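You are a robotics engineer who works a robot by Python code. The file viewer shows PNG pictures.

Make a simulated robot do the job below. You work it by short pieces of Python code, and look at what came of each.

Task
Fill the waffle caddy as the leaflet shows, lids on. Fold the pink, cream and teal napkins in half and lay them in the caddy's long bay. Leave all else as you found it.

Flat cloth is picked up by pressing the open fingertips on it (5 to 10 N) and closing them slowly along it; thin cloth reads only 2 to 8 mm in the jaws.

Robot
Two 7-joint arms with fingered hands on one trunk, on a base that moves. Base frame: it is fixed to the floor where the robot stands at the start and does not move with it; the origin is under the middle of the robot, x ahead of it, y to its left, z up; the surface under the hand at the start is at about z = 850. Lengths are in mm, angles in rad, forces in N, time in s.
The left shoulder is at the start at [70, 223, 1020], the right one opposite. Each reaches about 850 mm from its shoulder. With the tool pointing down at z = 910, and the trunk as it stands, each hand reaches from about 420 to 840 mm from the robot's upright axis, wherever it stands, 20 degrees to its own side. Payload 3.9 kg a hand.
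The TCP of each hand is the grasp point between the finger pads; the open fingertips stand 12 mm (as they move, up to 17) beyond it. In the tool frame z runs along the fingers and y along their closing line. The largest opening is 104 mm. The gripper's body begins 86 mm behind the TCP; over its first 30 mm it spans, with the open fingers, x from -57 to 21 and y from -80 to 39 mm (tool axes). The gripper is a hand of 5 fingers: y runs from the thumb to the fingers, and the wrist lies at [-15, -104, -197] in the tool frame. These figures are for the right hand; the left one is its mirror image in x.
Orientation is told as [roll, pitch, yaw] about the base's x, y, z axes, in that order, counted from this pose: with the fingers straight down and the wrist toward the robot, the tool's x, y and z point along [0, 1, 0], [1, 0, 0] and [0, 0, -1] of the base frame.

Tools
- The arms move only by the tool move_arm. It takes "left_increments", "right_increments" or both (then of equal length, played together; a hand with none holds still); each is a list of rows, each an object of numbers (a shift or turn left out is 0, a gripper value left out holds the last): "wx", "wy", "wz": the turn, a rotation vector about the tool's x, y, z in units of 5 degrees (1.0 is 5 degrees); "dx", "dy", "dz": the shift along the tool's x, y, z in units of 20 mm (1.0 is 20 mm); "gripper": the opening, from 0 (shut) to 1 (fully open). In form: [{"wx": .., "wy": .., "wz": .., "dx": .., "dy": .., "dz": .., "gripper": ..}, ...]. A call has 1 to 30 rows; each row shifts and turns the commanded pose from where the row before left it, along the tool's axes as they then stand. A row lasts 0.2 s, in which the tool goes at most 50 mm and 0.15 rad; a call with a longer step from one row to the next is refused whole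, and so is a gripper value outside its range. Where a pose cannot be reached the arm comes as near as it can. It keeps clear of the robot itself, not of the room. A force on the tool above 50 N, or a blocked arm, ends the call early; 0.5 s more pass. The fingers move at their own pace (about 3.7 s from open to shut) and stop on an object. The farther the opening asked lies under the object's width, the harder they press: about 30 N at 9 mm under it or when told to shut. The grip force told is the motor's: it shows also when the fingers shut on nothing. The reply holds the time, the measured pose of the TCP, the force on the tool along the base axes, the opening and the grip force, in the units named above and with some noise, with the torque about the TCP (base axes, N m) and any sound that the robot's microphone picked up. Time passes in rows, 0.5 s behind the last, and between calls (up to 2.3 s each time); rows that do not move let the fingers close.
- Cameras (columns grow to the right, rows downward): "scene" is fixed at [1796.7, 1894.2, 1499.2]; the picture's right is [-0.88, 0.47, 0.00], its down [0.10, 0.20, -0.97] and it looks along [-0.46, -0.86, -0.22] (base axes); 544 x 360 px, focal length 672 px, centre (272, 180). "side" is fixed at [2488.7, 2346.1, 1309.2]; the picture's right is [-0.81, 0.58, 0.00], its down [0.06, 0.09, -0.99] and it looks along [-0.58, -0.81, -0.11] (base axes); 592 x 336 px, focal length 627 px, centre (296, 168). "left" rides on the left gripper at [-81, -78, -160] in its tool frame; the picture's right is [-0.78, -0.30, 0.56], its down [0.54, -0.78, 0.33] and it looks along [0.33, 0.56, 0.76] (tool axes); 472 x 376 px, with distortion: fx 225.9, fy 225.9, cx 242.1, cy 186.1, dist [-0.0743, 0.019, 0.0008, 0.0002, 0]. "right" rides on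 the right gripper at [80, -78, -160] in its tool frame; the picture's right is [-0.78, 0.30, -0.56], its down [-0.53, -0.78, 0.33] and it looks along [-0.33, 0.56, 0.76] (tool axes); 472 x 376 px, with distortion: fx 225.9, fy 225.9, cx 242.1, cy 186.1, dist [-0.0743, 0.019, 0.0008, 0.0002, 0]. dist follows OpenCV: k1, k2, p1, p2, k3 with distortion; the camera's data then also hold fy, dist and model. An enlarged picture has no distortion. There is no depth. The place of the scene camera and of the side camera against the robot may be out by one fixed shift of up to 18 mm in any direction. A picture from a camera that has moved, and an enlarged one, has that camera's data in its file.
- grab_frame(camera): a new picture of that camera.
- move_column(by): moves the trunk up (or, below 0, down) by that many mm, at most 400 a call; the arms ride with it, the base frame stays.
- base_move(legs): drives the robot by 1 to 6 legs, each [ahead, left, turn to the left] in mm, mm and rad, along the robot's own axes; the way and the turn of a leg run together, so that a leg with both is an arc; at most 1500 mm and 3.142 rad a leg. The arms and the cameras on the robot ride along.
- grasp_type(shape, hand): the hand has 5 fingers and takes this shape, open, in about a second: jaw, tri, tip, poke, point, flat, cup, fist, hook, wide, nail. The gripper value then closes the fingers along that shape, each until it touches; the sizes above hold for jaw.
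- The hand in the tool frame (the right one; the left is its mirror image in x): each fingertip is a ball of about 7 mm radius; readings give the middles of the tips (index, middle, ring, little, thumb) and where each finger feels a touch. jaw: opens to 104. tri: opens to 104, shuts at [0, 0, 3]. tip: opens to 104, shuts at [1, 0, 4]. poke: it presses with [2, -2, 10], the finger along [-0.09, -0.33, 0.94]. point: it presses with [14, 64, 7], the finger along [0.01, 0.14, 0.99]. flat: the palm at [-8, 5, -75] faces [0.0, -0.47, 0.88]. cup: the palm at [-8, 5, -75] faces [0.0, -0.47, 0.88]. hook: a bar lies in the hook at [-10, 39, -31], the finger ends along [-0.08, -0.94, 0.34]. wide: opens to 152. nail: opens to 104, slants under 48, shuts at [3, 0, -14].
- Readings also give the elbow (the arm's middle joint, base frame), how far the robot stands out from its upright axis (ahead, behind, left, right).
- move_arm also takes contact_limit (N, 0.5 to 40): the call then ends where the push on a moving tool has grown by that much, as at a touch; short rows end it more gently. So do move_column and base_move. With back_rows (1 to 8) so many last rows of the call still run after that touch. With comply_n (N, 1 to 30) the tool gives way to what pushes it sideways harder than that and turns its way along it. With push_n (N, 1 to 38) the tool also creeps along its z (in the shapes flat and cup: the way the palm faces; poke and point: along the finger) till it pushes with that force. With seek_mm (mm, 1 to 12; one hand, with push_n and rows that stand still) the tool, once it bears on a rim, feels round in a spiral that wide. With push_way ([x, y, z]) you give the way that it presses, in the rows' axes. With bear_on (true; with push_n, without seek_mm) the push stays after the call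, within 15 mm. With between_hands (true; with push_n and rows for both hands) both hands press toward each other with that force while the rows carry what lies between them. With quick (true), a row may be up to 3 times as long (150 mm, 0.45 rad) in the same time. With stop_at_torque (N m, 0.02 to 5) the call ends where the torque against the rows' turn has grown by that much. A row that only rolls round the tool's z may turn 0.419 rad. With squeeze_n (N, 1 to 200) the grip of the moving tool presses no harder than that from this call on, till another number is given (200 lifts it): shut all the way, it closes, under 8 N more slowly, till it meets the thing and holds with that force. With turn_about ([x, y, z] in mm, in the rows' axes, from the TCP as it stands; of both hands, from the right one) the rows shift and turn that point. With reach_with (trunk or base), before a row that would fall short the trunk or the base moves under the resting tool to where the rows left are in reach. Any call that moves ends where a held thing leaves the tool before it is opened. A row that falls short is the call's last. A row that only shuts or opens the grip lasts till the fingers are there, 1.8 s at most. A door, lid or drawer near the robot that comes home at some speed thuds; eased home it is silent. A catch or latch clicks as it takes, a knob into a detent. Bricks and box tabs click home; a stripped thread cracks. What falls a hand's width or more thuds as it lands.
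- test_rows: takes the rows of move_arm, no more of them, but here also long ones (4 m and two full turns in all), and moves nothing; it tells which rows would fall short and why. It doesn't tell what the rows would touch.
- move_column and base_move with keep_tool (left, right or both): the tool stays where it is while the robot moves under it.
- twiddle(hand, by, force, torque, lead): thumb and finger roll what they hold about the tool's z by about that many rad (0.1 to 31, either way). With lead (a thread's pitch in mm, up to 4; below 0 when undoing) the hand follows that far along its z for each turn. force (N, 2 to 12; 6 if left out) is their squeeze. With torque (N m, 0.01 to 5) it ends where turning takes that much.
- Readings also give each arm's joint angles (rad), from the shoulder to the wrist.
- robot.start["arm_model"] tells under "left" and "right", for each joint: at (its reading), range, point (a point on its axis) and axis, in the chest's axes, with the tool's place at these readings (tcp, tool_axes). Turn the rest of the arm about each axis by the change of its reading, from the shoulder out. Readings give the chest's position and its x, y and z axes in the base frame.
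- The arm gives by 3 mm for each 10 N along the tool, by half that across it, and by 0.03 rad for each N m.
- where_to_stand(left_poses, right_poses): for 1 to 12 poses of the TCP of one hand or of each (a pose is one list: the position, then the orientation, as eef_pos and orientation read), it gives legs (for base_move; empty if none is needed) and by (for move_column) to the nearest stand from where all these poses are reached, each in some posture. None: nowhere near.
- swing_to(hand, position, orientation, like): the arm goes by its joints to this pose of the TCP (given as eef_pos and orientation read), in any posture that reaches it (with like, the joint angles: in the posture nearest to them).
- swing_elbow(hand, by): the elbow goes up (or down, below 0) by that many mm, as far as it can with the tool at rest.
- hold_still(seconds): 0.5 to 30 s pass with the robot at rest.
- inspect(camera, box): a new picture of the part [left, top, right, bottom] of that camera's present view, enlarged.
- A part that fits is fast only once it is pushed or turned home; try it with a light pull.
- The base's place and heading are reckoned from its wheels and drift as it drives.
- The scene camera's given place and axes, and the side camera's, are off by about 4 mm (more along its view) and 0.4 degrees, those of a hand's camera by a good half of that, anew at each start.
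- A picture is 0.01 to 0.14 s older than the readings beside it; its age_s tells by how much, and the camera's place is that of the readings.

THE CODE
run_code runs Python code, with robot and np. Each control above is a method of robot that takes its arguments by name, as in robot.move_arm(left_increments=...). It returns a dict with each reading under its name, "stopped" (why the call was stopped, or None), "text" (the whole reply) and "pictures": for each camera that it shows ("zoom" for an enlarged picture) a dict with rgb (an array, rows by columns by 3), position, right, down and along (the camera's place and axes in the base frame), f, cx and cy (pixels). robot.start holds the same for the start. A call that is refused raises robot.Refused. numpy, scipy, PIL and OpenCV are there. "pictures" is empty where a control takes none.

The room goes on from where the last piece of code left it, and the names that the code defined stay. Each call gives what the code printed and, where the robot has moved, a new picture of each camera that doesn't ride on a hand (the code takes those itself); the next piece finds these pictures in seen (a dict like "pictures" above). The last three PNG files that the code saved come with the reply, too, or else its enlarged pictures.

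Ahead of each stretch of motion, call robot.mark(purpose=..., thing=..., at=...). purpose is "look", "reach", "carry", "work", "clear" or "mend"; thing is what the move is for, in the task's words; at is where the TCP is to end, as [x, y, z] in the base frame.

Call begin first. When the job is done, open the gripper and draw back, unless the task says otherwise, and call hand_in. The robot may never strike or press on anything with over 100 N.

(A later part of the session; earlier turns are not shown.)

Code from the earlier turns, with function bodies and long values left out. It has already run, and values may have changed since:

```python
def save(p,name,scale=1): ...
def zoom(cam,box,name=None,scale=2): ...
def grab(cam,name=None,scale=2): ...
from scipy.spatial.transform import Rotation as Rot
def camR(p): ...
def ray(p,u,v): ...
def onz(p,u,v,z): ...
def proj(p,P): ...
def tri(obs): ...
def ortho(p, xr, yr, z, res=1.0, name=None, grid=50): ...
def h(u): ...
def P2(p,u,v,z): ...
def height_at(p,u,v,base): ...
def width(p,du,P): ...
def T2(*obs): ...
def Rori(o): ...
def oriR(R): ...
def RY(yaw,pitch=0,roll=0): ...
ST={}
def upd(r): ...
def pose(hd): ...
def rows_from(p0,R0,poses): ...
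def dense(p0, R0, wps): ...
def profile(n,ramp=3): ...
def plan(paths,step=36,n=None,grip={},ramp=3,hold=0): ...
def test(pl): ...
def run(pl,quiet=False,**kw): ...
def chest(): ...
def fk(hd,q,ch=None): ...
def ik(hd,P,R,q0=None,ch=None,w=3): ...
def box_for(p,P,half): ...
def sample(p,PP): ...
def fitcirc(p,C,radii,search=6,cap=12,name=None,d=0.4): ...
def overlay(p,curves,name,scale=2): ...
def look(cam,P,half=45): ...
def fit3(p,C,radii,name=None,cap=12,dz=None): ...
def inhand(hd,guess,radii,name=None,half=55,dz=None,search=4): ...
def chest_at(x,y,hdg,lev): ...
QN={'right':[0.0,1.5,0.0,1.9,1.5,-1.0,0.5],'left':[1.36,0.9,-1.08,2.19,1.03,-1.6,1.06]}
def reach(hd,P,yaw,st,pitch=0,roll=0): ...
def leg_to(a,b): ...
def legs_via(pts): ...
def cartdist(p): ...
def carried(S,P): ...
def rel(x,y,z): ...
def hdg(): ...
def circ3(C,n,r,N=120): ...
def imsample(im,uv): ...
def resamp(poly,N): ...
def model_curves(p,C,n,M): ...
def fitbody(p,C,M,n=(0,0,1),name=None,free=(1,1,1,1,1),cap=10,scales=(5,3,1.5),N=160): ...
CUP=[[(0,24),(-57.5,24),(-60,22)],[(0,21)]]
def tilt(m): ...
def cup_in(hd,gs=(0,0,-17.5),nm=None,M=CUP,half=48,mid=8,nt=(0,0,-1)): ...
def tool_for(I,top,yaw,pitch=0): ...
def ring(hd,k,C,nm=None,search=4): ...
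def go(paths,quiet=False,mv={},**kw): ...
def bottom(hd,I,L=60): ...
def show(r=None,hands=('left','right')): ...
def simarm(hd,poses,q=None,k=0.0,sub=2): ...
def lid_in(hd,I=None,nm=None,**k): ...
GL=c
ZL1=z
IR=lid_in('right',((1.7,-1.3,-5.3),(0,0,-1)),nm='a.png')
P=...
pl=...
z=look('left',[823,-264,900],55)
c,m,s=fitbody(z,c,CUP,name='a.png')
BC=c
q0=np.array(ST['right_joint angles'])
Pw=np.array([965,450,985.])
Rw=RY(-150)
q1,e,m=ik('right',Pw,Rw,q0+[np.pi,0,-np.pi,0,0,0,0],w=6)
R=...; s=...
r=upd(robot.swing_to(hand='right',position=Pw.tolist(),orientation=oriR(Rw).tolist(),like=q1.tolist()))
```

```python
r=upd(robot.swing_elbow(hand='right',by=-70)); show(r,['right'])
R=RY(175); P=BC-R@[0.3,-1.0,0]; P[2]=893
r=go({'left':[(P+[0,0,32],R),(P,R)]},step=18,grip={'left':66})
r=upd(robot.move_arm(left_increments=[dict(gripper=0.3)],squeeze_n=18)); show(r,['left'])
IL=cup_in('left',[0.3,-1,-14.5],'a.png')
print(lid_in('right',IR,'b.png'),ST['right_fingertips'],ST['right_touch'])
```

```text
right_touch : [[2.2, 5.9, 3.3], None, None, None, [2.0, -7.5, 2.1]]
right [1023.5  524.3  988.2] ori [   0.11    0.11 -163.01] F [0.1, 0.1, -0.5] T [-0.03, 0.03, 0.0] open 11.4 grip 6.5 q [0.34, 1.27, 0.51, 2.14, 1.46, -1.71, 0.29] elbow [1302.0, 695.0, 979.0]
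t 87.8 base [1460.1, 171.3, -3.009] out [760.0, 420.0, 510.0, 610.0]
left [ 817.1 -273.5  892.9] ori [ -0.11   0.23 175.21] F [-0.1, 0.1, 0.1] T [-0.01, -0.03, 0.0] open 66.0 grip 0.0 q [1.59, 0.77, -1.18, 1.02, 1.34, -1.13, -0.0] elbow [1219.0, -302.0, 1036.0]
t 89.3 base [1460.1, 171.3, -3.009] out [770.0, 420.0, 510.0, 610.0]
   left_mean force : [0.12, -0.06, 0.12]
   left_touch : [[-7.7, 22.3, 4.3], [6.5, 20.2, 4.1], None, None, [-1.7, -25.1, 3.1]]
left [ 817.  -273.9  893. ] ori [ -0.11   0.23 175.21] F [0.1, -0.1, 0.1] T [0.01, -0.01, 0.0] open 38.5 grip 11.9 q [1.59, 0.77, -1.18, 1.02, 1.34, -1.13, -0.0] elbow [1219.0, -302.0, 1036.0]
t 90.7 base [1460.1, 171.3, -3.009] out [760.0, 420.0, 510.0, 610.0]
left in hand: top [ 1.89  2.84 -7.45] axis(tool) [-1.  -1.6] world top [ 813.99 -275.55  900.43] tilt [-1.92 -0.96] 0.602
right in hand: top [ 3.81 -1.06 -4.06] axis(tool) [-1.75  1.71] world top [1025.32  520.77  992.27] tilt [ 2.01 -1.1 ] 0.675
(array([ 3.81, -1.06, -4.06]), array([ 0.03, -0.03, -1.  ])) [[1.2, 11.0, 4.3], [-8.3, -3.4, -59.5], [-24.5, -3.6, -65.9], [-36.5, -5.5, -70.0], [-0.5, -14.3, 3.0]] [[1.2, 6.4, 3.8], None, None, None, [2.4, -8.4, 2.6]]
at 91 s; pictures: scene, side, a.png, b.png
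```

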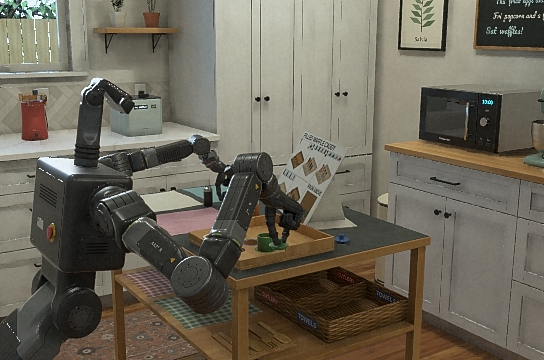

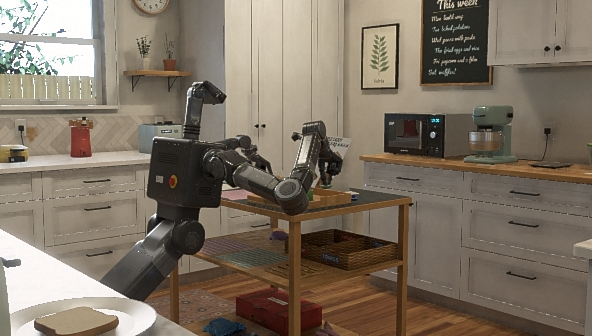

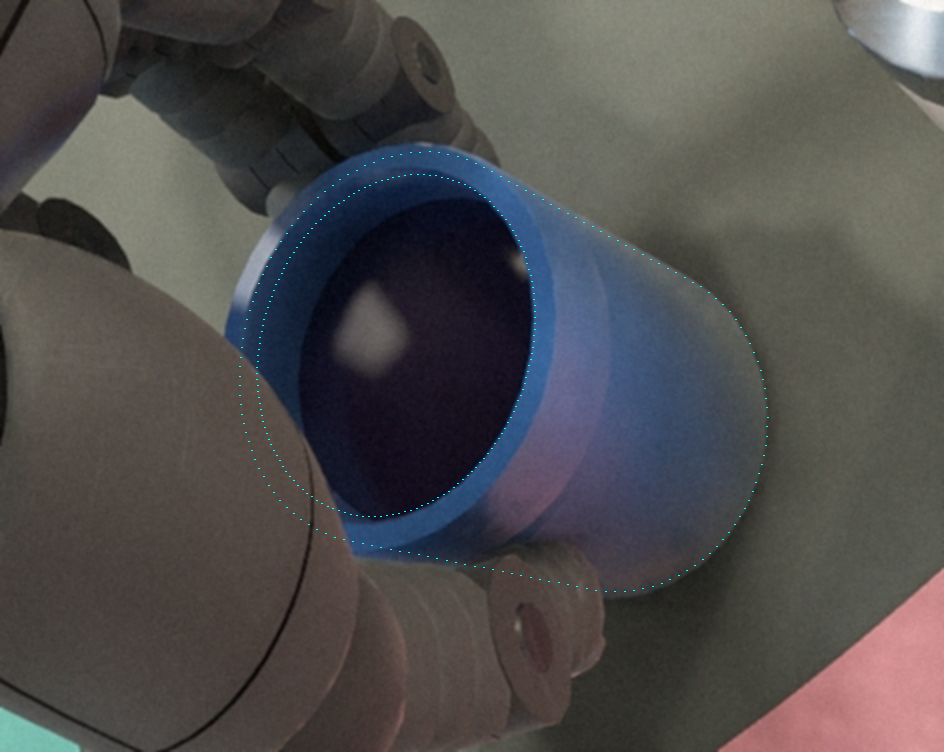

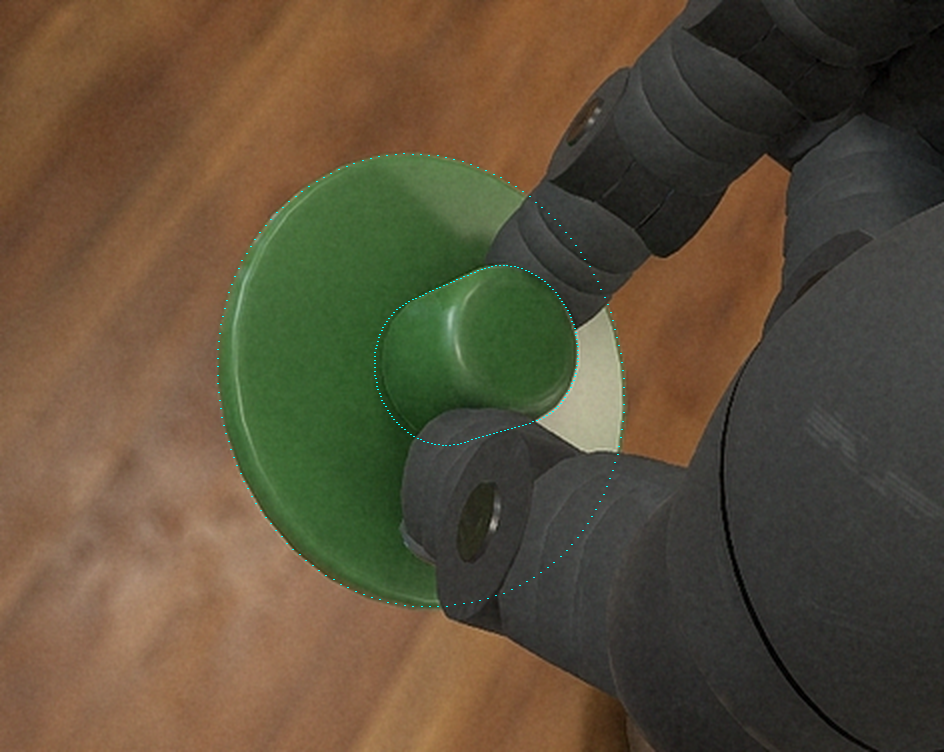

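```python
def cup_in(hd,gs=(0,0,-17.5),nm=None,M=CUP,half=48,mid=8,nt=(0,0,-1),free=(1,1,0,1,1),scales=(5,3,1.5)):
    P,R=pose(hd); z=look(hd,P+R@[0,0,mid],half); c,m,s=fitbody(z,P+R@np.array(gs,float),M,n=R@np.array(nt,float),name=nm,free=free,scales=scales)
    print(hd,'in hand: top',R.T@(c-P),'axis(tool)',tilt(-R.T@m),'world top',c,'tilt',tilt(m),s); cup_in.z=z; return R.T@(c-P),R.T@m
IL=cup_in('left',[0.3,-1,-14.5])
robot.mark(purpose='carry',thing='blue cup',at=[954,213,905])
P0,R0_=pose('left'); P,R=tool_for(IL,[954,213.7,879+60+24],152)
r=go({'left':[(P0+[0,0,60],R0_),(P0+[25,40,100],RY(173)),([930,140,995],RY(158)),(P+[-2,-8,28],R),(P,R)],'right':[([965,490,985],RY(-152))]},step=38)
c,s=ring('left','blue',[954,213.5,879],'a.png',search=4); print(c,s,fit3(look('left',c,48),c,[31.5]))
for k,C in dict(orange=[1031,184],black=[1024,260]).items(): print(k,ring('left',k,C+[879],search=4))
IL=cup_in('left',IL[0],'b.png',nt=IL[1]); print(bottom('left',IL))
```

```text
left in hand: top [ -0.7    0.06 -14.5 ] axis(tool) [-0.1  -0.81] world top [ 816.94 -273.22  907.5 ] tilt [-1.06 -0.13] 0.678
   left_touch : [[-7.3, 22.1, 3.9], [7.0, 20.0, 4.1], None, None, [-0.8, -25.7, 3.2]]
   right_touch : [[2.0, 6.9, 4.1], None, None, None, [2.4, -8.3, 2.9]]
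left [953.  213.4 947.4] ori [  0.29  -0.69 152.29] F [0.0, 0.0, -1.5] T [0.0, 0.0, 0.0] open 37.4 grip 17.8 q [1.75, 0.17, -1.34, 1.68, 1.11, -1.38, 0.89] elbow [1117.0, -136.0, 1075.0]
right [967.4 490.7 985.4] ori [   0.      0.   -152.18] F [0.1, 0.1, -0.5] T [-0.02, 0.02, -0.01] open 12.5 grip 6.8 q [0.16, 1.8, 0.23, 1.97, 1.82, -1.05, 0.11] elbow [1316.0, 698.0, 1142.0]
t 95.7 base [1460.1, 171.3, -3.009] out [560.0, 420.0, 320.0, 620.0]
[953.98 213.54 879.  ] 0.64 (array([954.23, 213.71, 880.43]), np.float64(0.637))
orange (array([1031.01,  183.52,  879.  ]), np.float64(0.71))
black (array([1022.79,  259.48,  879.  ]), np.float64(0.89))
left in hand: top [ -1.31   0.3  -14.5 ] axis(tool) [ 0.67 -1.06] world top [953.53 214.68 961.9 ] tilt [0.11 1.02] 0.641
(array([953.41, 213.62, 901.91]), array([0.11, 1.02]))
at 96 s; pictures: scene, side, a.png, b.png
```

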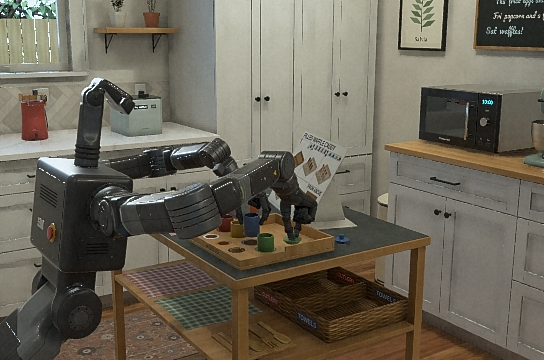

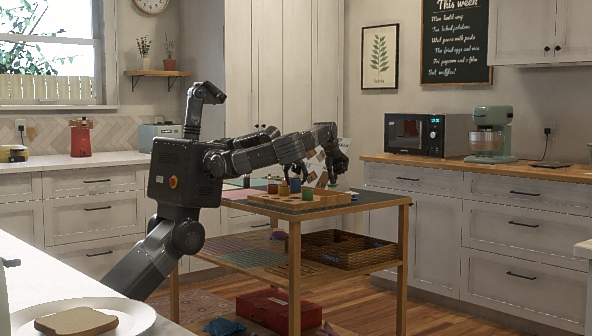

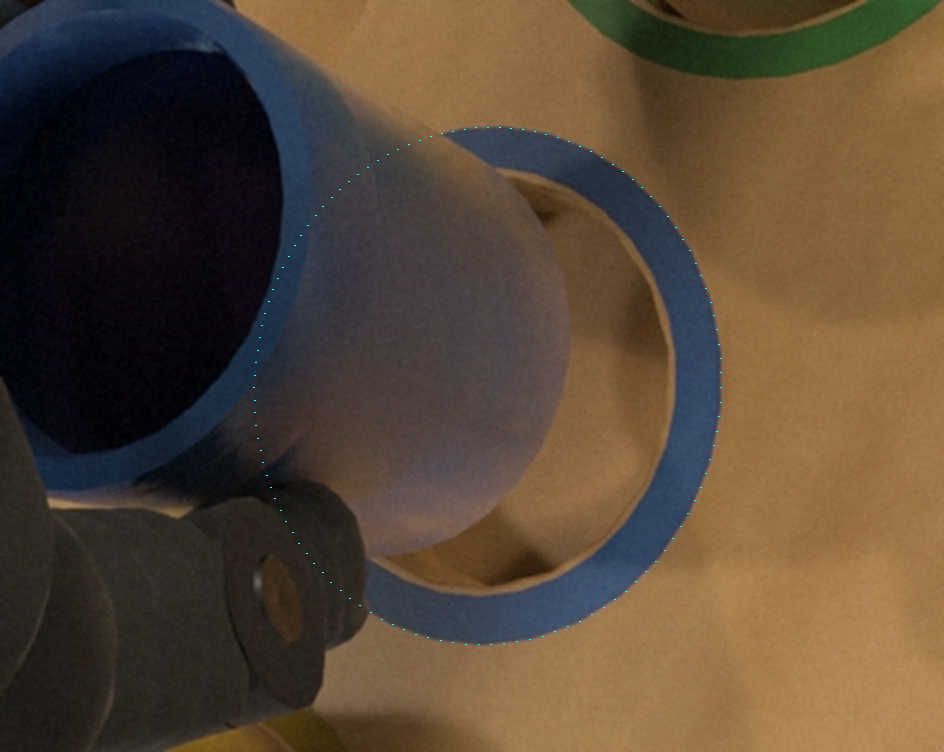

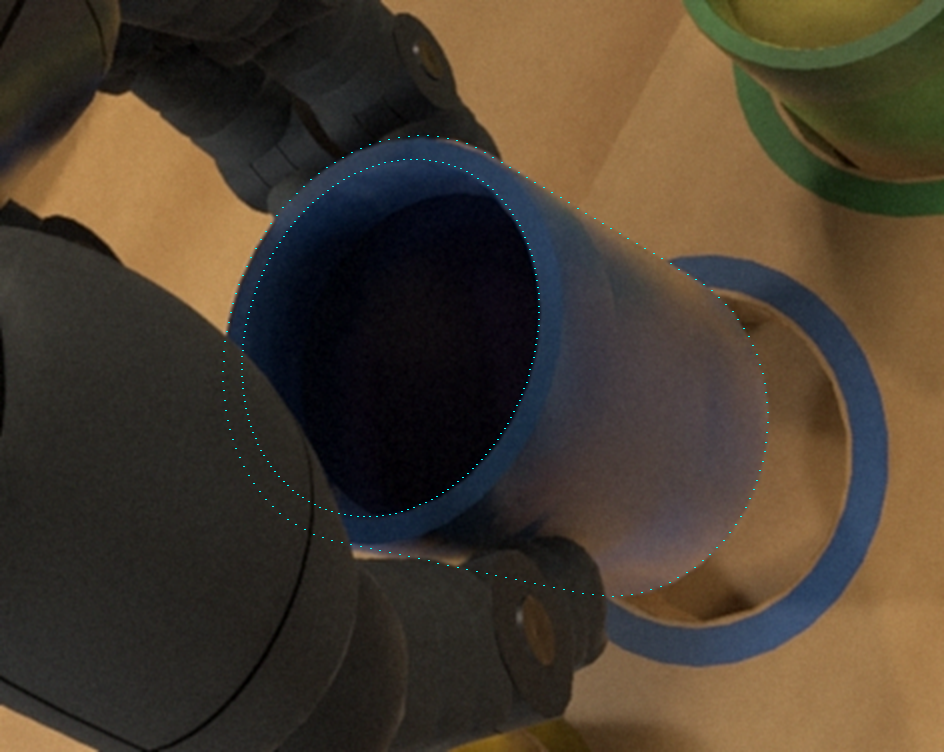

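```python
P,R=tool_for(IL,[954.0,213.6,879+60+14],152)
r=go({'left':[(P,R),(P+[0,0,-38],R)]},step=4.5,ramp=2,mv=dict(contact_limit=5))
print(bottom('left',IL))
for hd,n,P,yaw in [('right','green',[947,290,935],-160),('right','blue lid',[665,258,874],-165),('right','blue',[954,213,935],-160)]:
    for q0 in (None,QN['left']):
        q,e,m=ik(hd,np.array(P,float),RY(yaw),q0,w=6); print(n,q,round(e,1),round(m,2),fk(hd,q)[2][3].round())
```

```text
STOPPED: stopped in row 13 (left hand): the force on the tool changed by as much as was asked; the commanded pose now lies on the row's line, as far along as the tool got
   left_touch : [[-8.6, 22.1, 4.6], [6.8, 19.8, 3.5], None, None, [-0.2, -25.5, 3.3]]
   stopped in row 13 (left hand) : the force on the tool changed by as much as was asked; the commanded pose now lies on the row's line, as far along as the tool got
left [953.6 213.1 905.3] ori [ -0.57  -1.09 151.78] F [-0.2, 0.2, -1.2] T [-0.03, 0.0, 0.0] open 37.2 grip 18.0 q [1.67, 0.2, -1.38, 1.72, 1.03, -1.32, 0.91] elbow [1119.0, -143.0, 1047.0]
t 99.0 base [1460.1, 171.3, -3.009] out [550.0, 420.0, 320.0, 620.0]
(array([954.06, 214.06, 859.82]), array([0.07, 0.07]))
green [-0.75  2.24  1.01  2.11  1.34 -0.98  1.06] 0.0 0.33 [1170.  608. 1186.]
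green [ 1.47  0.9  -1.    2.11  1.11 -1.55  0.85] 0.0 0.4 [1134.  603. 1016.]
blue lid [-1.15  2.57  1.1   1.18  1.54 -0.67  0.59] 72.5 0.0 [1080.  512. 1126.]
blue lid [ 1.63  0.21 -1.1   0.5   1.05 -1.06  0.13] 0.0 0.47 [1049.  393. 1040.]
blue [-0.83  2.46  1.11  2.06  1.31 -1.04  1.26] 0.1 0.1 [1126.  547. 1201.]
blue [ 1.63  0.71 -1.22  2.06  1.07 -1.56  1.05] 0.0 0.45 [1092.  549. 1044.]
at 99 s; pictures: scene, side
```

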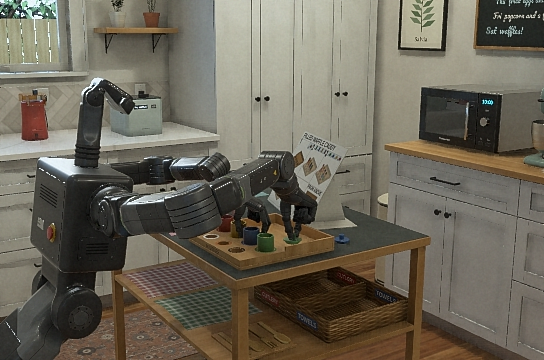

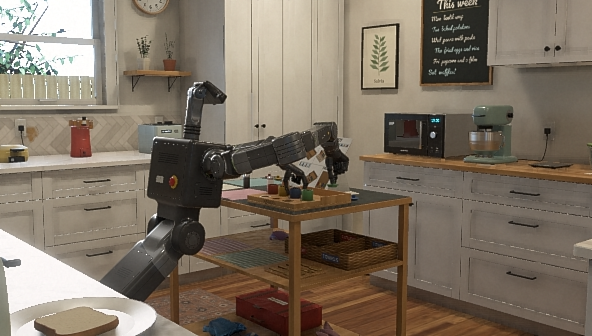

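```python
robot.mark(purpose='clear',thing='blue cup',at=[990,-60,1010])
r=upd(robot.move_arm(left_increments=[dict(gripper=58/104)]))
P,R=pose('left')
r=go({'left':[(P+[0,0,45],R),(P+[5,-40,85],RY(156)),([985,-90,1010],RY(172))]},step=38,grip={'left':58})
q0=np.array(ST['right_joint angles']); Pw=np.array([950,293,975.]);Rw=RY(-160)
q1,e,m=ik('right',Pw,Rw,[1.55,0.85,-1.05,2.1,1.15,-1.55,0.85],w=6); print(q1,e,m)
for s in np.linspace(0,1,9):
    p,R,pts=fk('right',q0+(q1-q0)*s); print(p.round(),np.degrees(oriR(R)).round(),pts[3].round())
```

```text
left [ 985.8  -90.5 1008.9] ori [  0.    -0.4  171.89] F [-0.1, 0.0, -0.2] T [0.01, 0.01, -0.01] open 58.0 grip 0.0 q [1.76, 0.93, -1.11, 1.98, 1.33, -1.53, 0.73] elbow [1261.0, -334.0, 1076.0]
t 103.6 base [1460.1, 171.3, -3.011] out [570.0, 420.0, 550.0, 610.0]
[ 1.64  0.93 -1.08  2.08  1.23 -1.56  0.86] 0.0028078453052552484 0.43349386211804664
[969. 489. 987.] [  -0.    0. -152.] [1316.  697. 1142.]
[976. 500. 970.] [   4.    0. -158.] [1322.  705. 1106.]
[977. 493. 953.] [   8.    1. -161.] [1316.  707. 1071.]
[975. 472. 940.] [  11.    2. -163.] [1298.  703. 1041.]
[969. 441. 933.] [  13.    3. -163.] [1271.  693. 1018.]
[962. 404. 934.] [  13.    3. -162.] [1237.  677. 1008.]
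[956. 364. 942.] [  11.    3. -161.] [1200.  657. 1010.]
[952. 326. 956.] [   6.    2. -160.] [1165.  633. 1025.]
[950. 293. 975.] [   0.    0. -160.] [1134.  606. 1053.]
at 104 s; pictures: scene, side
```

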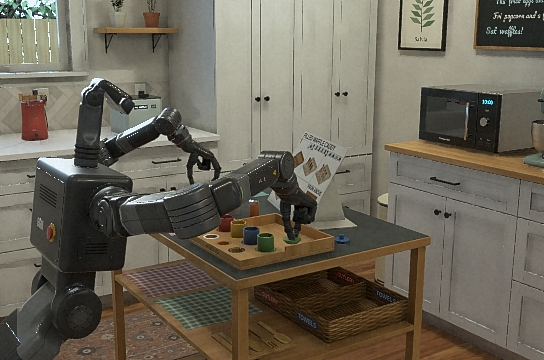

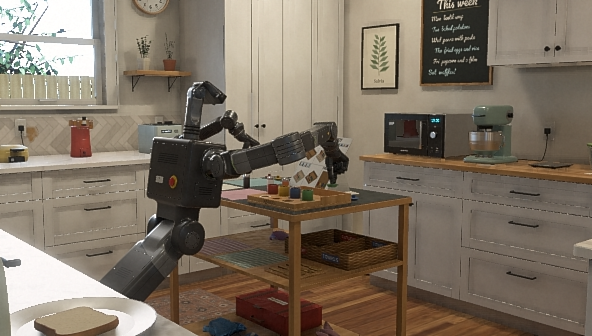

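```python
robot.mark(purpose='carry',thing='green lid',at=[947,290,938])
Pw=np.array([950,320,1015.]);Rw=RY(-160)
q1,e,m=ik('right',Pw,Rw,[1.7,0.95,-1.05,2.1,1.25,-1.55,0.8],w=6); print(q1,e,m)
print([fk('right',q0+(q1-q0)*s)[0].round().tolist() for s in np.linspace(0,1,7)])
r=upd(robot.swing_to(hand='right',position=Pw.tolist(),orientation=oriR(Rw).tolist(),like=q1.tolist())); show(r,['right'])
def rim(hd,C,nm=None,search=5,half=45):
    z=look(hd,C,half); c,s=fitcirc(z,C,[24,21],search=search,name=nm); return c,round(s,2)
c,s=rim('right',[947,290,924.5],'a.png',search=8); print(c,s,fit3(look('right',c,45),c,[24,21]))
IR=lid_in('right',IR,'b.png')
```

```text
[ 1.79  0.99 -1.12  2.03  1.36 -1.56  0.78] 0.00016721694383634928 0.4491504469521388
[[969.0, 489.0, 987.0], [976.0, 500.0, 973.0], [975.0, 484.0, 961.0], [968.0, 449.0, 957.0], [959.0, 403.0, 966.0], [953.0, 357.0, 986.0], [950.0, 320.0, 1015.0]]
Traceback (most recent call last):
  File "code58", line 6, in <module>
    r=upd(robot.swing_to(hand='right',position=Pw.tolist(),orientation=oriR(Rw).tolist(),like=q1.tolist())); show(r,['right'])
          ~~~~~~~~~~~~~~^^^^^^^^^^^^^^^^^^^^^^^^^^^^^^^^^^^^^^^^^^^^^^^^^^^^^^^^^^^^^^^^^^^^^^^^^^^^^^^^^^
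Refused: it found no way there; nothing moved
at 104 s; pictures: scene, side
```

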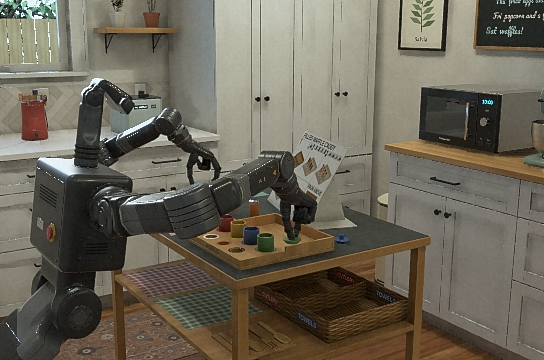

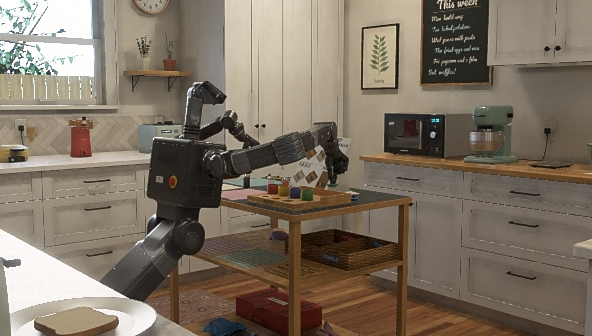

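```python
def selfmotion(hd,q,dz,n=60):
    q=np.array(q,float); P,R,pts=fk(hd,q); out=[]; prev=None
    for i in range(n):
        p,r,pts=fk(hd,q); e=np.r_[P-p,300*Rot.from_matrix(R@r.T).as_rotvec()]
        J=np.zeros((6,7)); Je=np.zeros(7)
        for j in range(7):
            dq=np.zeros(7);dq[j]=1e-4;p2,r2,pt2=fk(hd,q+dq);J[:,j]=np.r_[p2-p,300*Rot.from_matrix(r2@r.T).as_rotvec()]/1e-4;Je[j]=(pt2[3,2]-pts[3,2])/1e-4
        N=np.linalg.svd(J)[2][-1]; N=N*(np.sign(N@Je*dz) if prev is None else np.sign(N@prev)); prev=N
        q=q+np.linalg.pinv(J)@e+0.08*N; out.append((q.copy(),pts[3]))
    return out
for q,e in selfmotion('right',q0,-1,40)[::4]: print(q,e.round())
```

```text
[ 0.13  1.77  0.28  1.97  1.79 -1.08  0.11] [1316.  697. 1142.]
[-0.05  1.7   0.52  1.97  1.74 -1.16  0.13] [1308.  701. 1114.]
[-0.26  1.67  0.75  1.97  1.71 -1.21  0.13] [1303.  702. 1100.]
[-0.47  1.66  0.99  1.97  1.69 -1.23  0.14] [1300.  702. 1092.]
[-0.69  1.65  1.22  1.97  1.68 -1.26  0.14] [1298.  702. 1086.]
[-0.91  1.64  1.45  1.97  1.67 -1.27  0.14] [1296.  702. 1081.]
[-1.13  1.64  1.68  1.97  1.66 -1.29  0.14] [1294.  702. 1077.]
[-1.35  1.65  1.91  1.97  1.65 -1.31  0.15] [1292.  702. 1072.]
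[-1.57  1.66  2.15  1.97  1.63 -1.33  0.15] [1290.  701. 1067.]
[-1.78  1.67  2.38  1.97  1.62 -1.36  0.15] [1287.  700. 1060.]
at 104 s; pictures: none, as the robot has not moved
```

```python
def poses_from(hd,q,wps,step=30):
    p,R,_=fk(hd,q); at,L=dense(p,R,wps); n=max(3,int(L/step)+1); return [(*at((i+1)/n),None) for i in range(n)]
qa=np.array([0.34,1.27,0.51,2.14,1.46,-1.71,0.29])
print('replay',simarm('right',poses_from('right',qa,[([967,491,985],RY(-152))],8),qa)[-1][0])
for back in ([985,500,985],[995,505,985],[1005,510,985]):
    qb=simarm('right',poses_from('right',q0,[(back,RY(-155))],8),q0)[-1][0]
    sm=selfmotion('right',qb,-1,30); print(back,qb,[(s[0][:2].round(2).tolist(),round(s[1][2])) for s in sm[::5]])
for qs in (qa,selfmotion('right',qa,-1,4)[-1][0]):
    print('start',qs,fk('right',qs)[2][3].round())
    for q,pts in simarm('right',poses_from('right',qs,[([990,420,985],RY(-160)),([950,293,975],RY(-160))],30),qs)[::2]: print('  ',q,pts[3].round())
```

```text
replay [ 0.16  1.81  0.21  1.96  1.83 -1.04  0.08]
[985, 500, 985] [ 0.4   1.64  0.12  2.02  1.69 -1.23  0.18] [([0.36, 1.62], 1090), ([0.08, 1.59], 1077), ([-0.2, 1.59], 1074), ([-0.48, 1.58], 1072), ([-0.76, 1.58], 1071), ([-1.04, 1.58], 1070)]
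[995, 505, 985] [ 0.47  1.43  0.21  2.04  1.57 -1.47  0.18] [([0.52, 1.39], 1027), ([0.67, 1.16], 972), ([0.78, 0.93], 925), ([0.89, 0.72], 897), ([0.98, 0.54], 887), ([1.06, 0.39], 889)]
[1005, 510, 985] [ 0.4   1.36  0.35  2.06  1.55 -1.55  0.17] [([0.45, 1.33], 1006), ([0.64, 1.12], 957), ([0.78, 0.89], 915), ([0.89, 0.68], 891), ([0.99, 0.51], 885), ([1.08, 0.38], 891)]
start [ 0.34  1.27  0.51  2.14  1.46 -1.71  0.29] [1302.  693.  978.]
   [ 0.4   1.37  0.35  2.16  1.49 -1.58  0.36] [1302.  700. 1010.]
   [ 0.2   1.86  0.22  2.17  1.67 -1.04  0.5 ] [1321.  693. 1160.]
   [-0.05  2.09  0.38  2.17  1.69 -0.85  0.66] [1288.  656. 1222.]
   [-0.21  2.28  0.49  2.14  1.67 -0.75  0.83] [1251.  613. 1261.]
   [-0.33  2.45  0.57  2.08  1.65 -0.69  0.98] [1217.  565. 1284.]
start [ 0.54  1.13  0.42  2.14  1.38 -1.88  0.26] [1271.  673.  945.]
   [ 0.63  1.16  0.27  2.16  1.38 -1.82  0.33] [1263.  675.  958.]
   [ 0.9   1.12 -0.07  2.17  1.33 -1.79  0.45] [1227.  662.  969.]
   [ 1.09  0.97 -0.28  2.17  1.22 -1.85  0.55] [1179.  628.  963.]
   [ 1.2   0.82 -0.43  2.14  1.11 -1.89  0.63] [1140.  589.  960.]
   [ 1.27  0.68 -0.56  2.08  1.   -1.91  0.69] [1110.  548.  960.]
at 104 s; pictures: none, as the robot has not moved
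```

```python
qb=simarm('right',poses_from('right',q0,[([1005,510,985],RY(-155))],8),q0)[-1][0]; zb=fk('right',qb)[2][3][2]
wps=[([985,420,975],RY(-160)),([950,293,965],RY(-160))]
for qs,_ in selfmotion('right',qb,-1,9)[2:]:
    o=simarm('right',poses_from('right',qs,wps,25),qs); print(round(fk('right',qs)[2][3][2]-zb),o[-1][0],o[-1][1][3].round(),min(x[0][5] for x in o).round(2))
```

```text
-28 [ 1.26  0.72 -0.61  2.09  1.01 -1.85  0.71] [1116.  559.  963.] -1.85
-39 [ 1.25  0.7  -0.58  2.09  1.   -1.87  0.69] [1115.  554.  957.] -1.87
-49 [ 1.23  0.68 -0.55  2.09  0.98 -1.89  0.68] [1114.  549.  952.] -1.89
-58 [ 1.21  0.66 -0.53  2.09  0.96 -1.92  0.66] [1113.  543.  946.] -1.92
-67 [ 1.2   0.63 -0.5   2.09  0.94 -1.94  0.64] [1112.  537.  940.] -1.94
-76 [ 1.18  0.6  -0.47  2.09  0.92 -1.97  0.62] [1111.  530.  934.] -1.97
-84 [ 1.16  0.58 -0.44  2.09  0.89 -1.99  0.6 ] [1110.  522.  928.] -2.0
at 104 s; pictures: none, as the robot has not moved
```

```python
robot.mark(purpose='mend',thing='green lid',at=[950,293,965])
r=go({'right':[([1005,510,985],RY(-155))]},step=15)
r=upd(robot.swing_elbow(hand='right',by=-30)); show(r,['right'])
pl=plan({'right':wps},step=30); o=simarm('right',plan.last['right']); print(o[-1][0],o[-1][1][3])
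assert o[-1][0][0]>0.9
robot.mark(purpose='carry',thing='green lid',at=[947,290,938])
r=go({'right':wps},step=30)
def rim(hd,C,nm=None,search=5,half=45):
    z=look(hd,C,half); c,s=fitcirc(z,C,[24,21],search=search,name=nm); return c,round(s,2)
c,s=rim('right',[947,290,924.5],'a.png',search=8); print(c,s,fit3(look('right',c,45),c,[24,21]))
IR=lid_in('right',IR,'b.png')
```

```text
right_touch : [[3.5, 6.9, 4.3], None, None, None, [3.6, -8.1, 2.9]]
right [1005.1  510.6  984.8] ori [  -0.11    0.   -154.81] F [0.1, 0.0, -0.4] T [0.0, 0.0, 0.0] open 10.7 grip 6.7 q [0.4, 1.35, 0.34, 2.07, 1.54, -1.56, 0.17] elbow [1301.0, 700.0, 1004.0]
t 105.2 base [1460.1, 171.3, -3.009] out [570.0, 420.0, 550.0, 620.0]
   right_touch : [[1.7, 7.2, 4.5], None, None, None, [3.0, -7.7, 2.9]]
right [1004.6  510.1  984.5] ori [   0.      0.11 -154.99] F [0.4, -0.1, -0.5] T [0.02, 0.06, -0.02] open 10.9 grip 6.9 q [0.56, 1.23, 0.28, 2.07, 1.47, -1.7, 0.17] elbow [1277.0, 686.0, 973.0]
t 106.1 base [1460.1, 171.3, -3.011] out [570.0, 420.0, 550.0, 610.0]
[ 1.26  0.71 -0.59  2.09  1.01 -1.86  0.7 ] [1115.42  556.41  959.89]
   right_touch : [[2.1, 6.0, 3.9], None, None, None, [2.1, -8.7, 3.6]]
right [949.8 293.1 965.8] ori [   0.11    0.   -159.68] F [0.1, 0.1, -0.6] T [-0.03, 0.03, -0.01] open 10.4 grip 6.8 q [1.35, 0.8, -0.74, 2.09, 1.09, -1.76, 0.76] elbow [1122.0, 579.0, 989.0]
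t 109.5 base [1460.1, 171.3, -3.009] out [570.0, 420.0, 550.0, 530.0]
[946.78 293.28 924.5 ] 0.49 (array([945.92, 293.95, 922.51]), np.float64(0.486))
right in hand: top [ 3.83 -0.46 -3.57] axis(tool) [-2.18 -0.14] world top [951.56 289.67 969.37] tilt [ 0.59 -1.99] 0.607
at 110 s; pictures: scene, side, a.png, b.png
```

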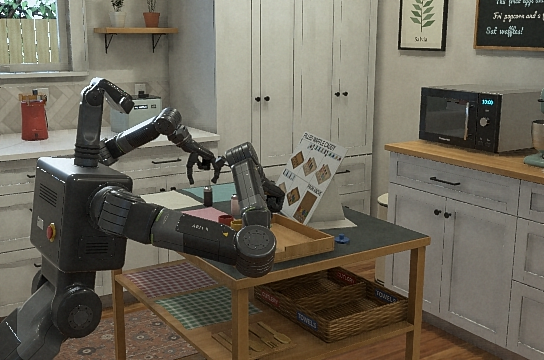

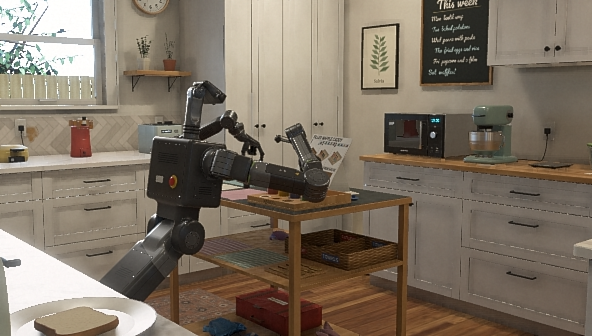

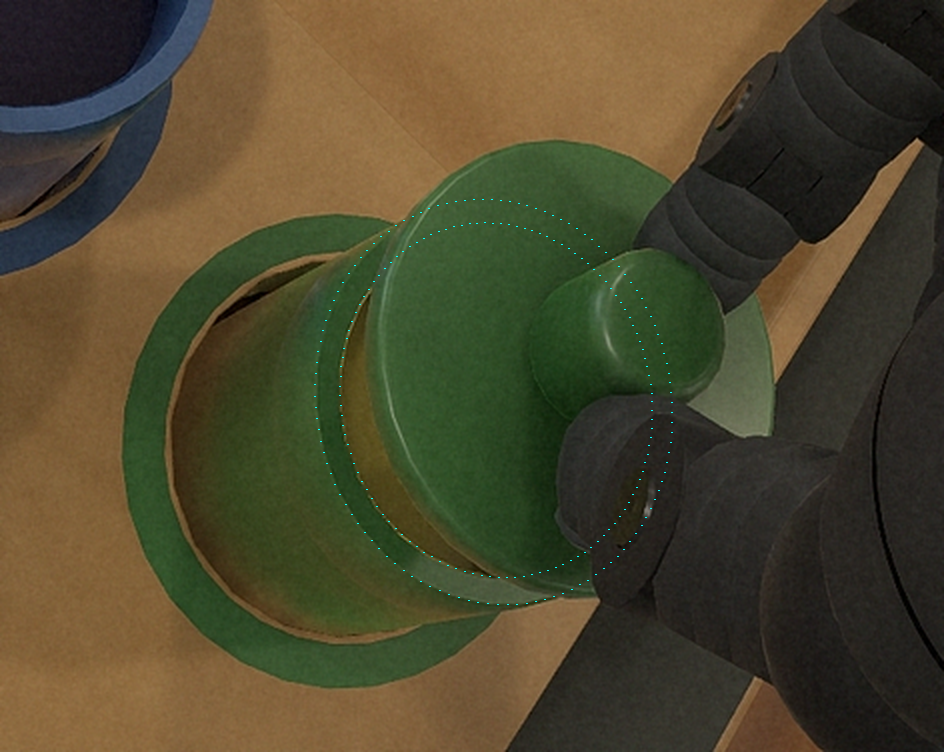

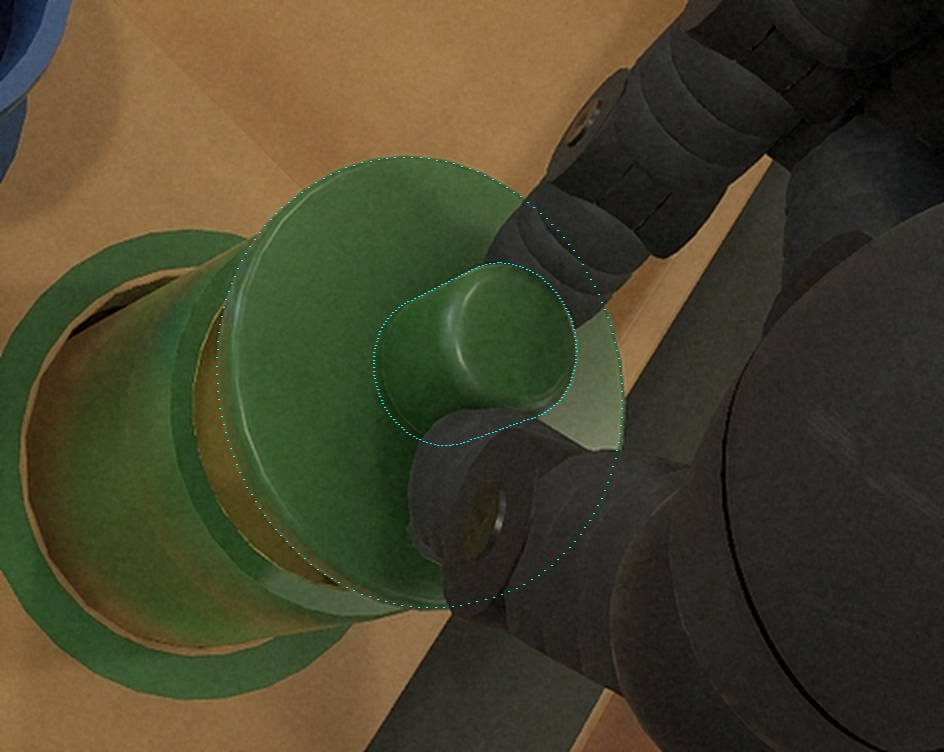

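```python
Zb=zoom('scene',[332,230,352,248]); save(Zb,'a.png',2); print(Zb['f'])
def LM(hk,td,rd=24,rk=8): return [[(-hk,rd-.8),(-hk-.8,rd),(-hk-td+.8,rd),(-hk-td,rd-.8)],[(0,rk-1.5),(-.45,rk-.45),(-1.5,rk),(-hk,rk)]]
best=[]
for hk in (14,15,16,17):
    for td in (3,4,5):
        c,m,s=fitbody(ZL1,GL,LM(hk,td),free=(1,1,1,0,0),scales=(2.5,1.2)); best.append((s,hk,td,c))
for b_ in sorted(best,key=lambda t:-t[0])[:5]: print(b_)
```

```text
10748.3
(np.float64(0.726), 14, 4, array([446.14, 268.06, 879.06]))
(np.float64(0.719), 15, 4, array([446.07, 267.96, 879.77]))
(np.float64(0.718), 14, 5, array([445.59, 267.38, 877.88]))
(np.float64(0.714), 14, 3, array([446.67, 268.7 , 880.04]))
(np.float64(0.711), 15, 5, array([445.58, 267.34, 878.77]))
at 110 s; pictures: a.png
```

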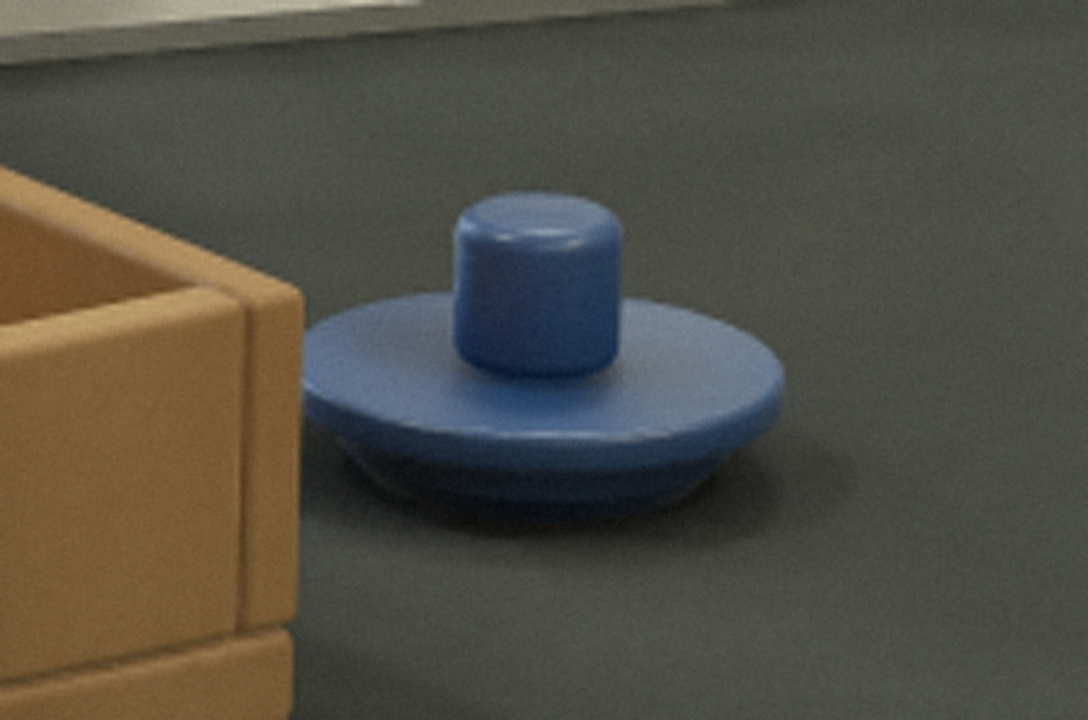

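```python
LID=[[(-16,23),(-17,24),(-19,24),(-20,23)],[(0,6),(-.6,7.4),(-2,8),(-14,8),(-15.4,7.4),(-16,6)]]
print(fitbody(ZL1,GL,LID,free=(1,1,1,0,0),scales=(2.5,1.2)))
c,m,s=fitbody(ZL1,[446,267.8,879.7],LID,free=(1,1,0,1,1),scales=(2.5,1.2)); print(c,tilt(m),s)
def lid_in(hd,I,nm=None,**k): return cup_in(hd,I[0],nm,M=LID,half=40,mid=10,nt=I[1],scales=(4,2.5,1.2),**k)
IR=lid_in('right',((4.5,-1.5,-5.9),(0,0,-1)),'a.png'); lid_in('right',IR,free=(1,1,1,1,1))
z=look('right',[947,293,910],45); c,m,s=fitbody(z,[946.8,293.3,924.7],[[(0,21)],[(0,24),(-38,24)]],free=(1,1,0,0,0),scales=(2.5,1.2),name='b.png'); print(c,s); GC=c
print(ring('right','green',[947,293,884.7],search=3))
```

```text
(array([446.  , 267.85, 880.22]), array([0., 0., 1.]), np.float64(0.688))
[445.94 267.8  879.7 ] [0.99 1.11] 0.711
right in hand: top [ 4.81 -1.28 -5.9 ] axis(tool) [-2.73 -0.34] world top [952.67 289.05 971.71] tilt [ 0.59 -2.57] 0.604
right in hand: top [ 4.38 -0.95 -4.96] axis(tool) [-2.57  0.12] world top [952.21 289.33 970.77] tilt [ 0.97 -2.26] 0.613
[947.11 293.3  924.7 ] 0.46
(array([947.76, 291.79, 884.7 ]), np.float64(0.68))
at 110 s; pictures: a.png, b.png
```

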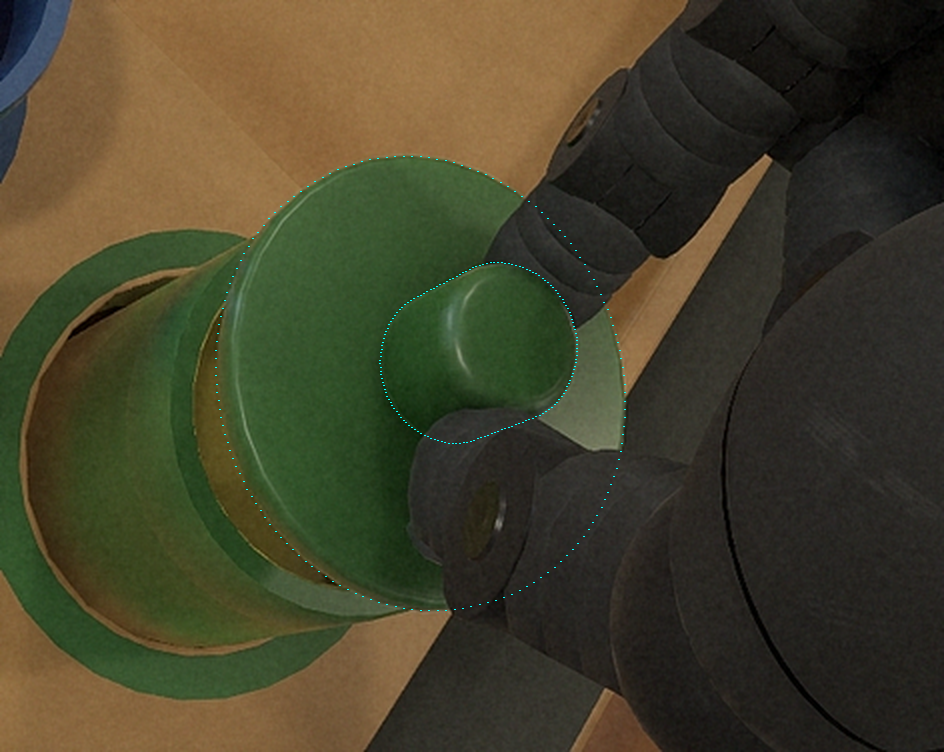

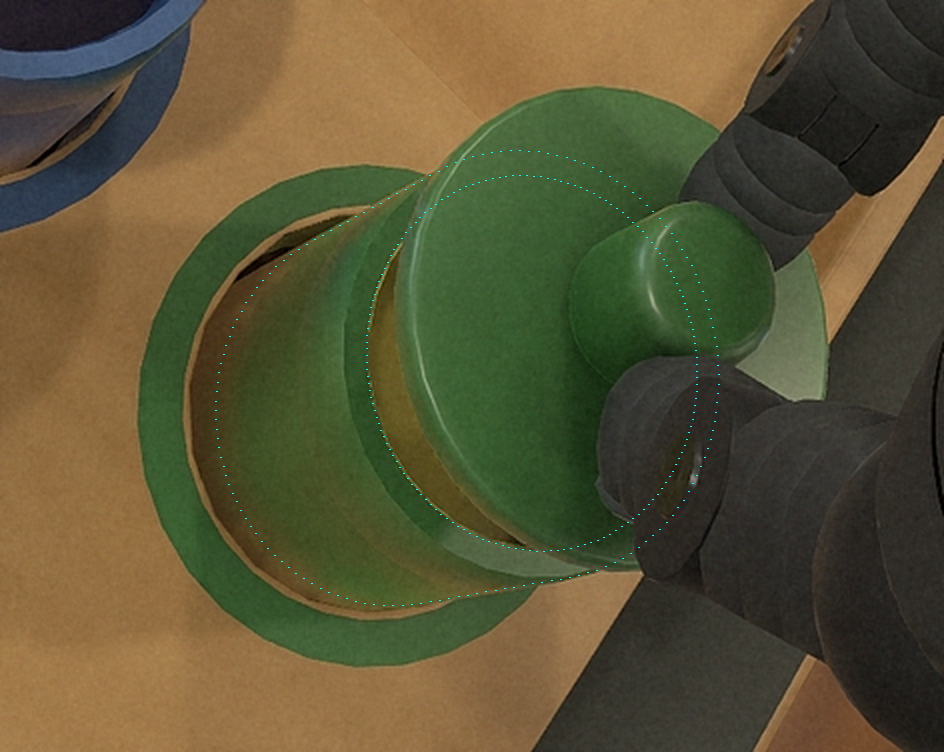

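```python
def damp(I,k=0.7):
    a=I[1]*[k,k,1]; a/=np.linalg.norm(a); return (I[0]-20*I[1]+20*a,a)
IR=damp(IR)
P,R=tool_for(IR,[947.1,293.1,924.7+27+5],-160)
r=go({'right':[(P,R)]},step=8)
I2=damp(lid_in('right',IR,'a.png')); b_,t_=bottom('right',I2,23); print(b_,t_,rim('right',[947.1,293.1,924.7],search=2))
```

```text
right_touch : [[2.0, 6.1, 3.8], None, None, None, [1.5, -8.0, 3.1]]
right [944.3 297.5 950.1] ori [   1.49   -0.29 -160.31] F [0.1, -0.1, -0.4] T [0.0, 0.02, -0.02] open 12.2 grip 6.7 q [1.3, 0.83, -0.72, 2.09, 1.07, -1.7, 0.76] elbow [1131.0, 587.0, 980.0]
t 110.7 base [1460.1, 171.3, -3.009] out [570.0, 420.0, 550.0, 530.0]
right in hand: top [ 4.9  -0.96 -5.9 ] axis(tool) [-2.39 -1.69] world top [946.83 293.37 956.12] tilt [-1.02 -1.32] 0.632
[947.23 293.85 933.13] [-0.78 -0.48] (array([947.11, 293.26, 924.7 ]), np.float64(0.5))
at 111 s; pictures: scene, side, a.png
```

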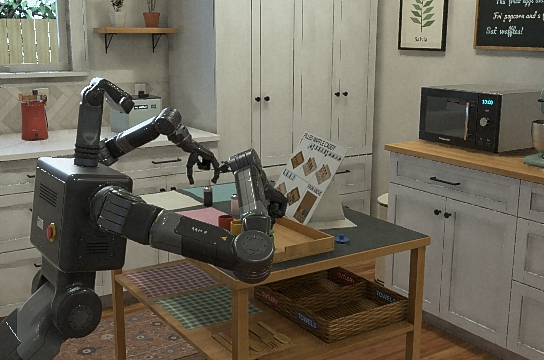

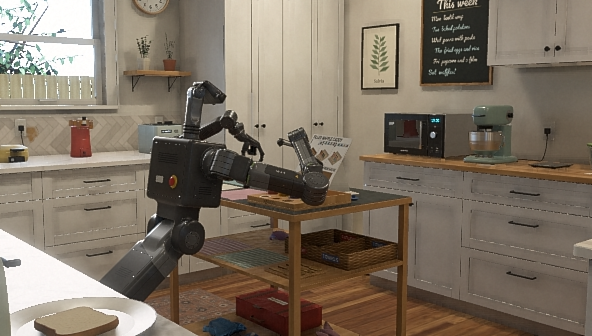

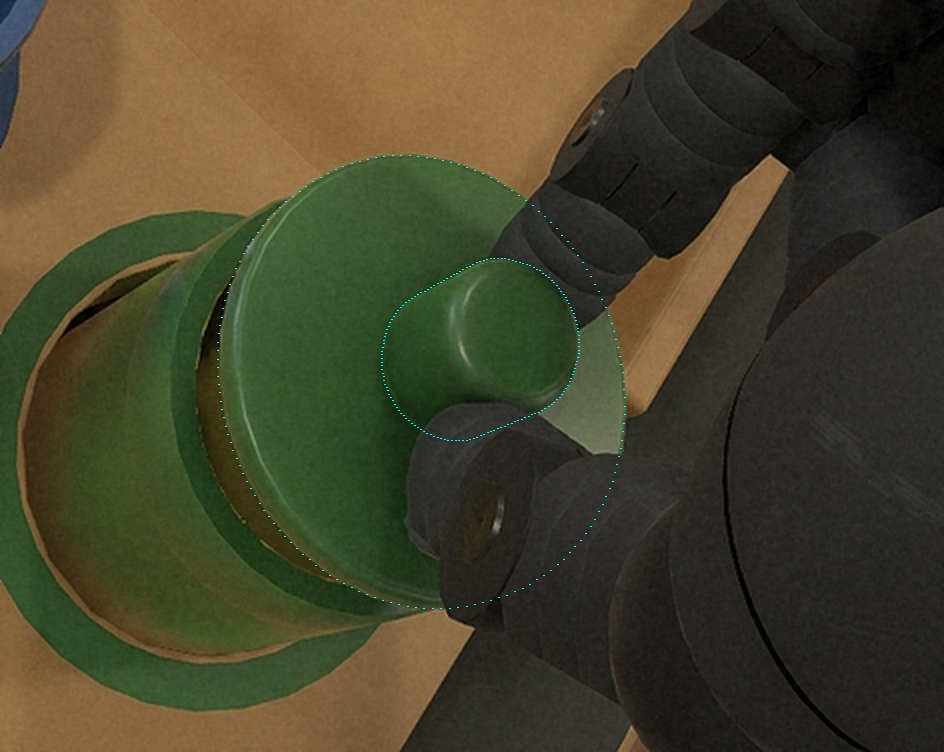

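```python
robot.mark(purpose='work',thing='green lid',at=[944,297,938])
P,R=pose('right')
r=go({'right':[(P+[0,-.5,-3],R),(P+[0,-.5,-14],R)]},step=2,ramp=1,mv=dict(contact_limit=4))
I2=lid_in('right',IR,'a.png'); print(ST['right_fingertips'])
```

```text
STOPPED: stopped in row 8 (right hand): the force on the tool changed by as much as was asked; the commanded pose now lies on the row's line, as far along as the tool got
   right_touch : [[1.7, 7.4, 4.0], None, None, None, [1.8, -7.6, 3.0]]
   stopped in row 8 (right hand) : the force on the tool changed by as much as was asked; the commanded pose now lies on the row's line, as far along as the tool got
right [944.4 296.6 939.9] ori [   1.49   -0.29 -160.31] F [0.0, -0.2, 1.0] T [-0.01, 0.02, 0.0] open 10.4 grip 11.4 q [1.27, 0.83, -0.73, 2.1, 1.05, -1.68, 0.76] elbow [1134.0, 589.0, 974.0]
t 113.0 base [1460.1, 171.3, -3.009] out [570.0, 420.0, 550.0, 530.0]
right in hand: top [ 5.07 -1.18 -5.9 ] axis(tool) [-2.72  1.1 ] world top [947.2  292.38 945.92] tilt [ 1.72 -0.69] 0.625
[[0.2, 10.6, 4.3], [-8.3, -3.4, -59.5], [-24.5, -3.6, -65.9], [-36.5, -5.5, -70.0], [-0.5, -13.0, 3.2]]
at 113 s; pictures: scene, side, a.png
```

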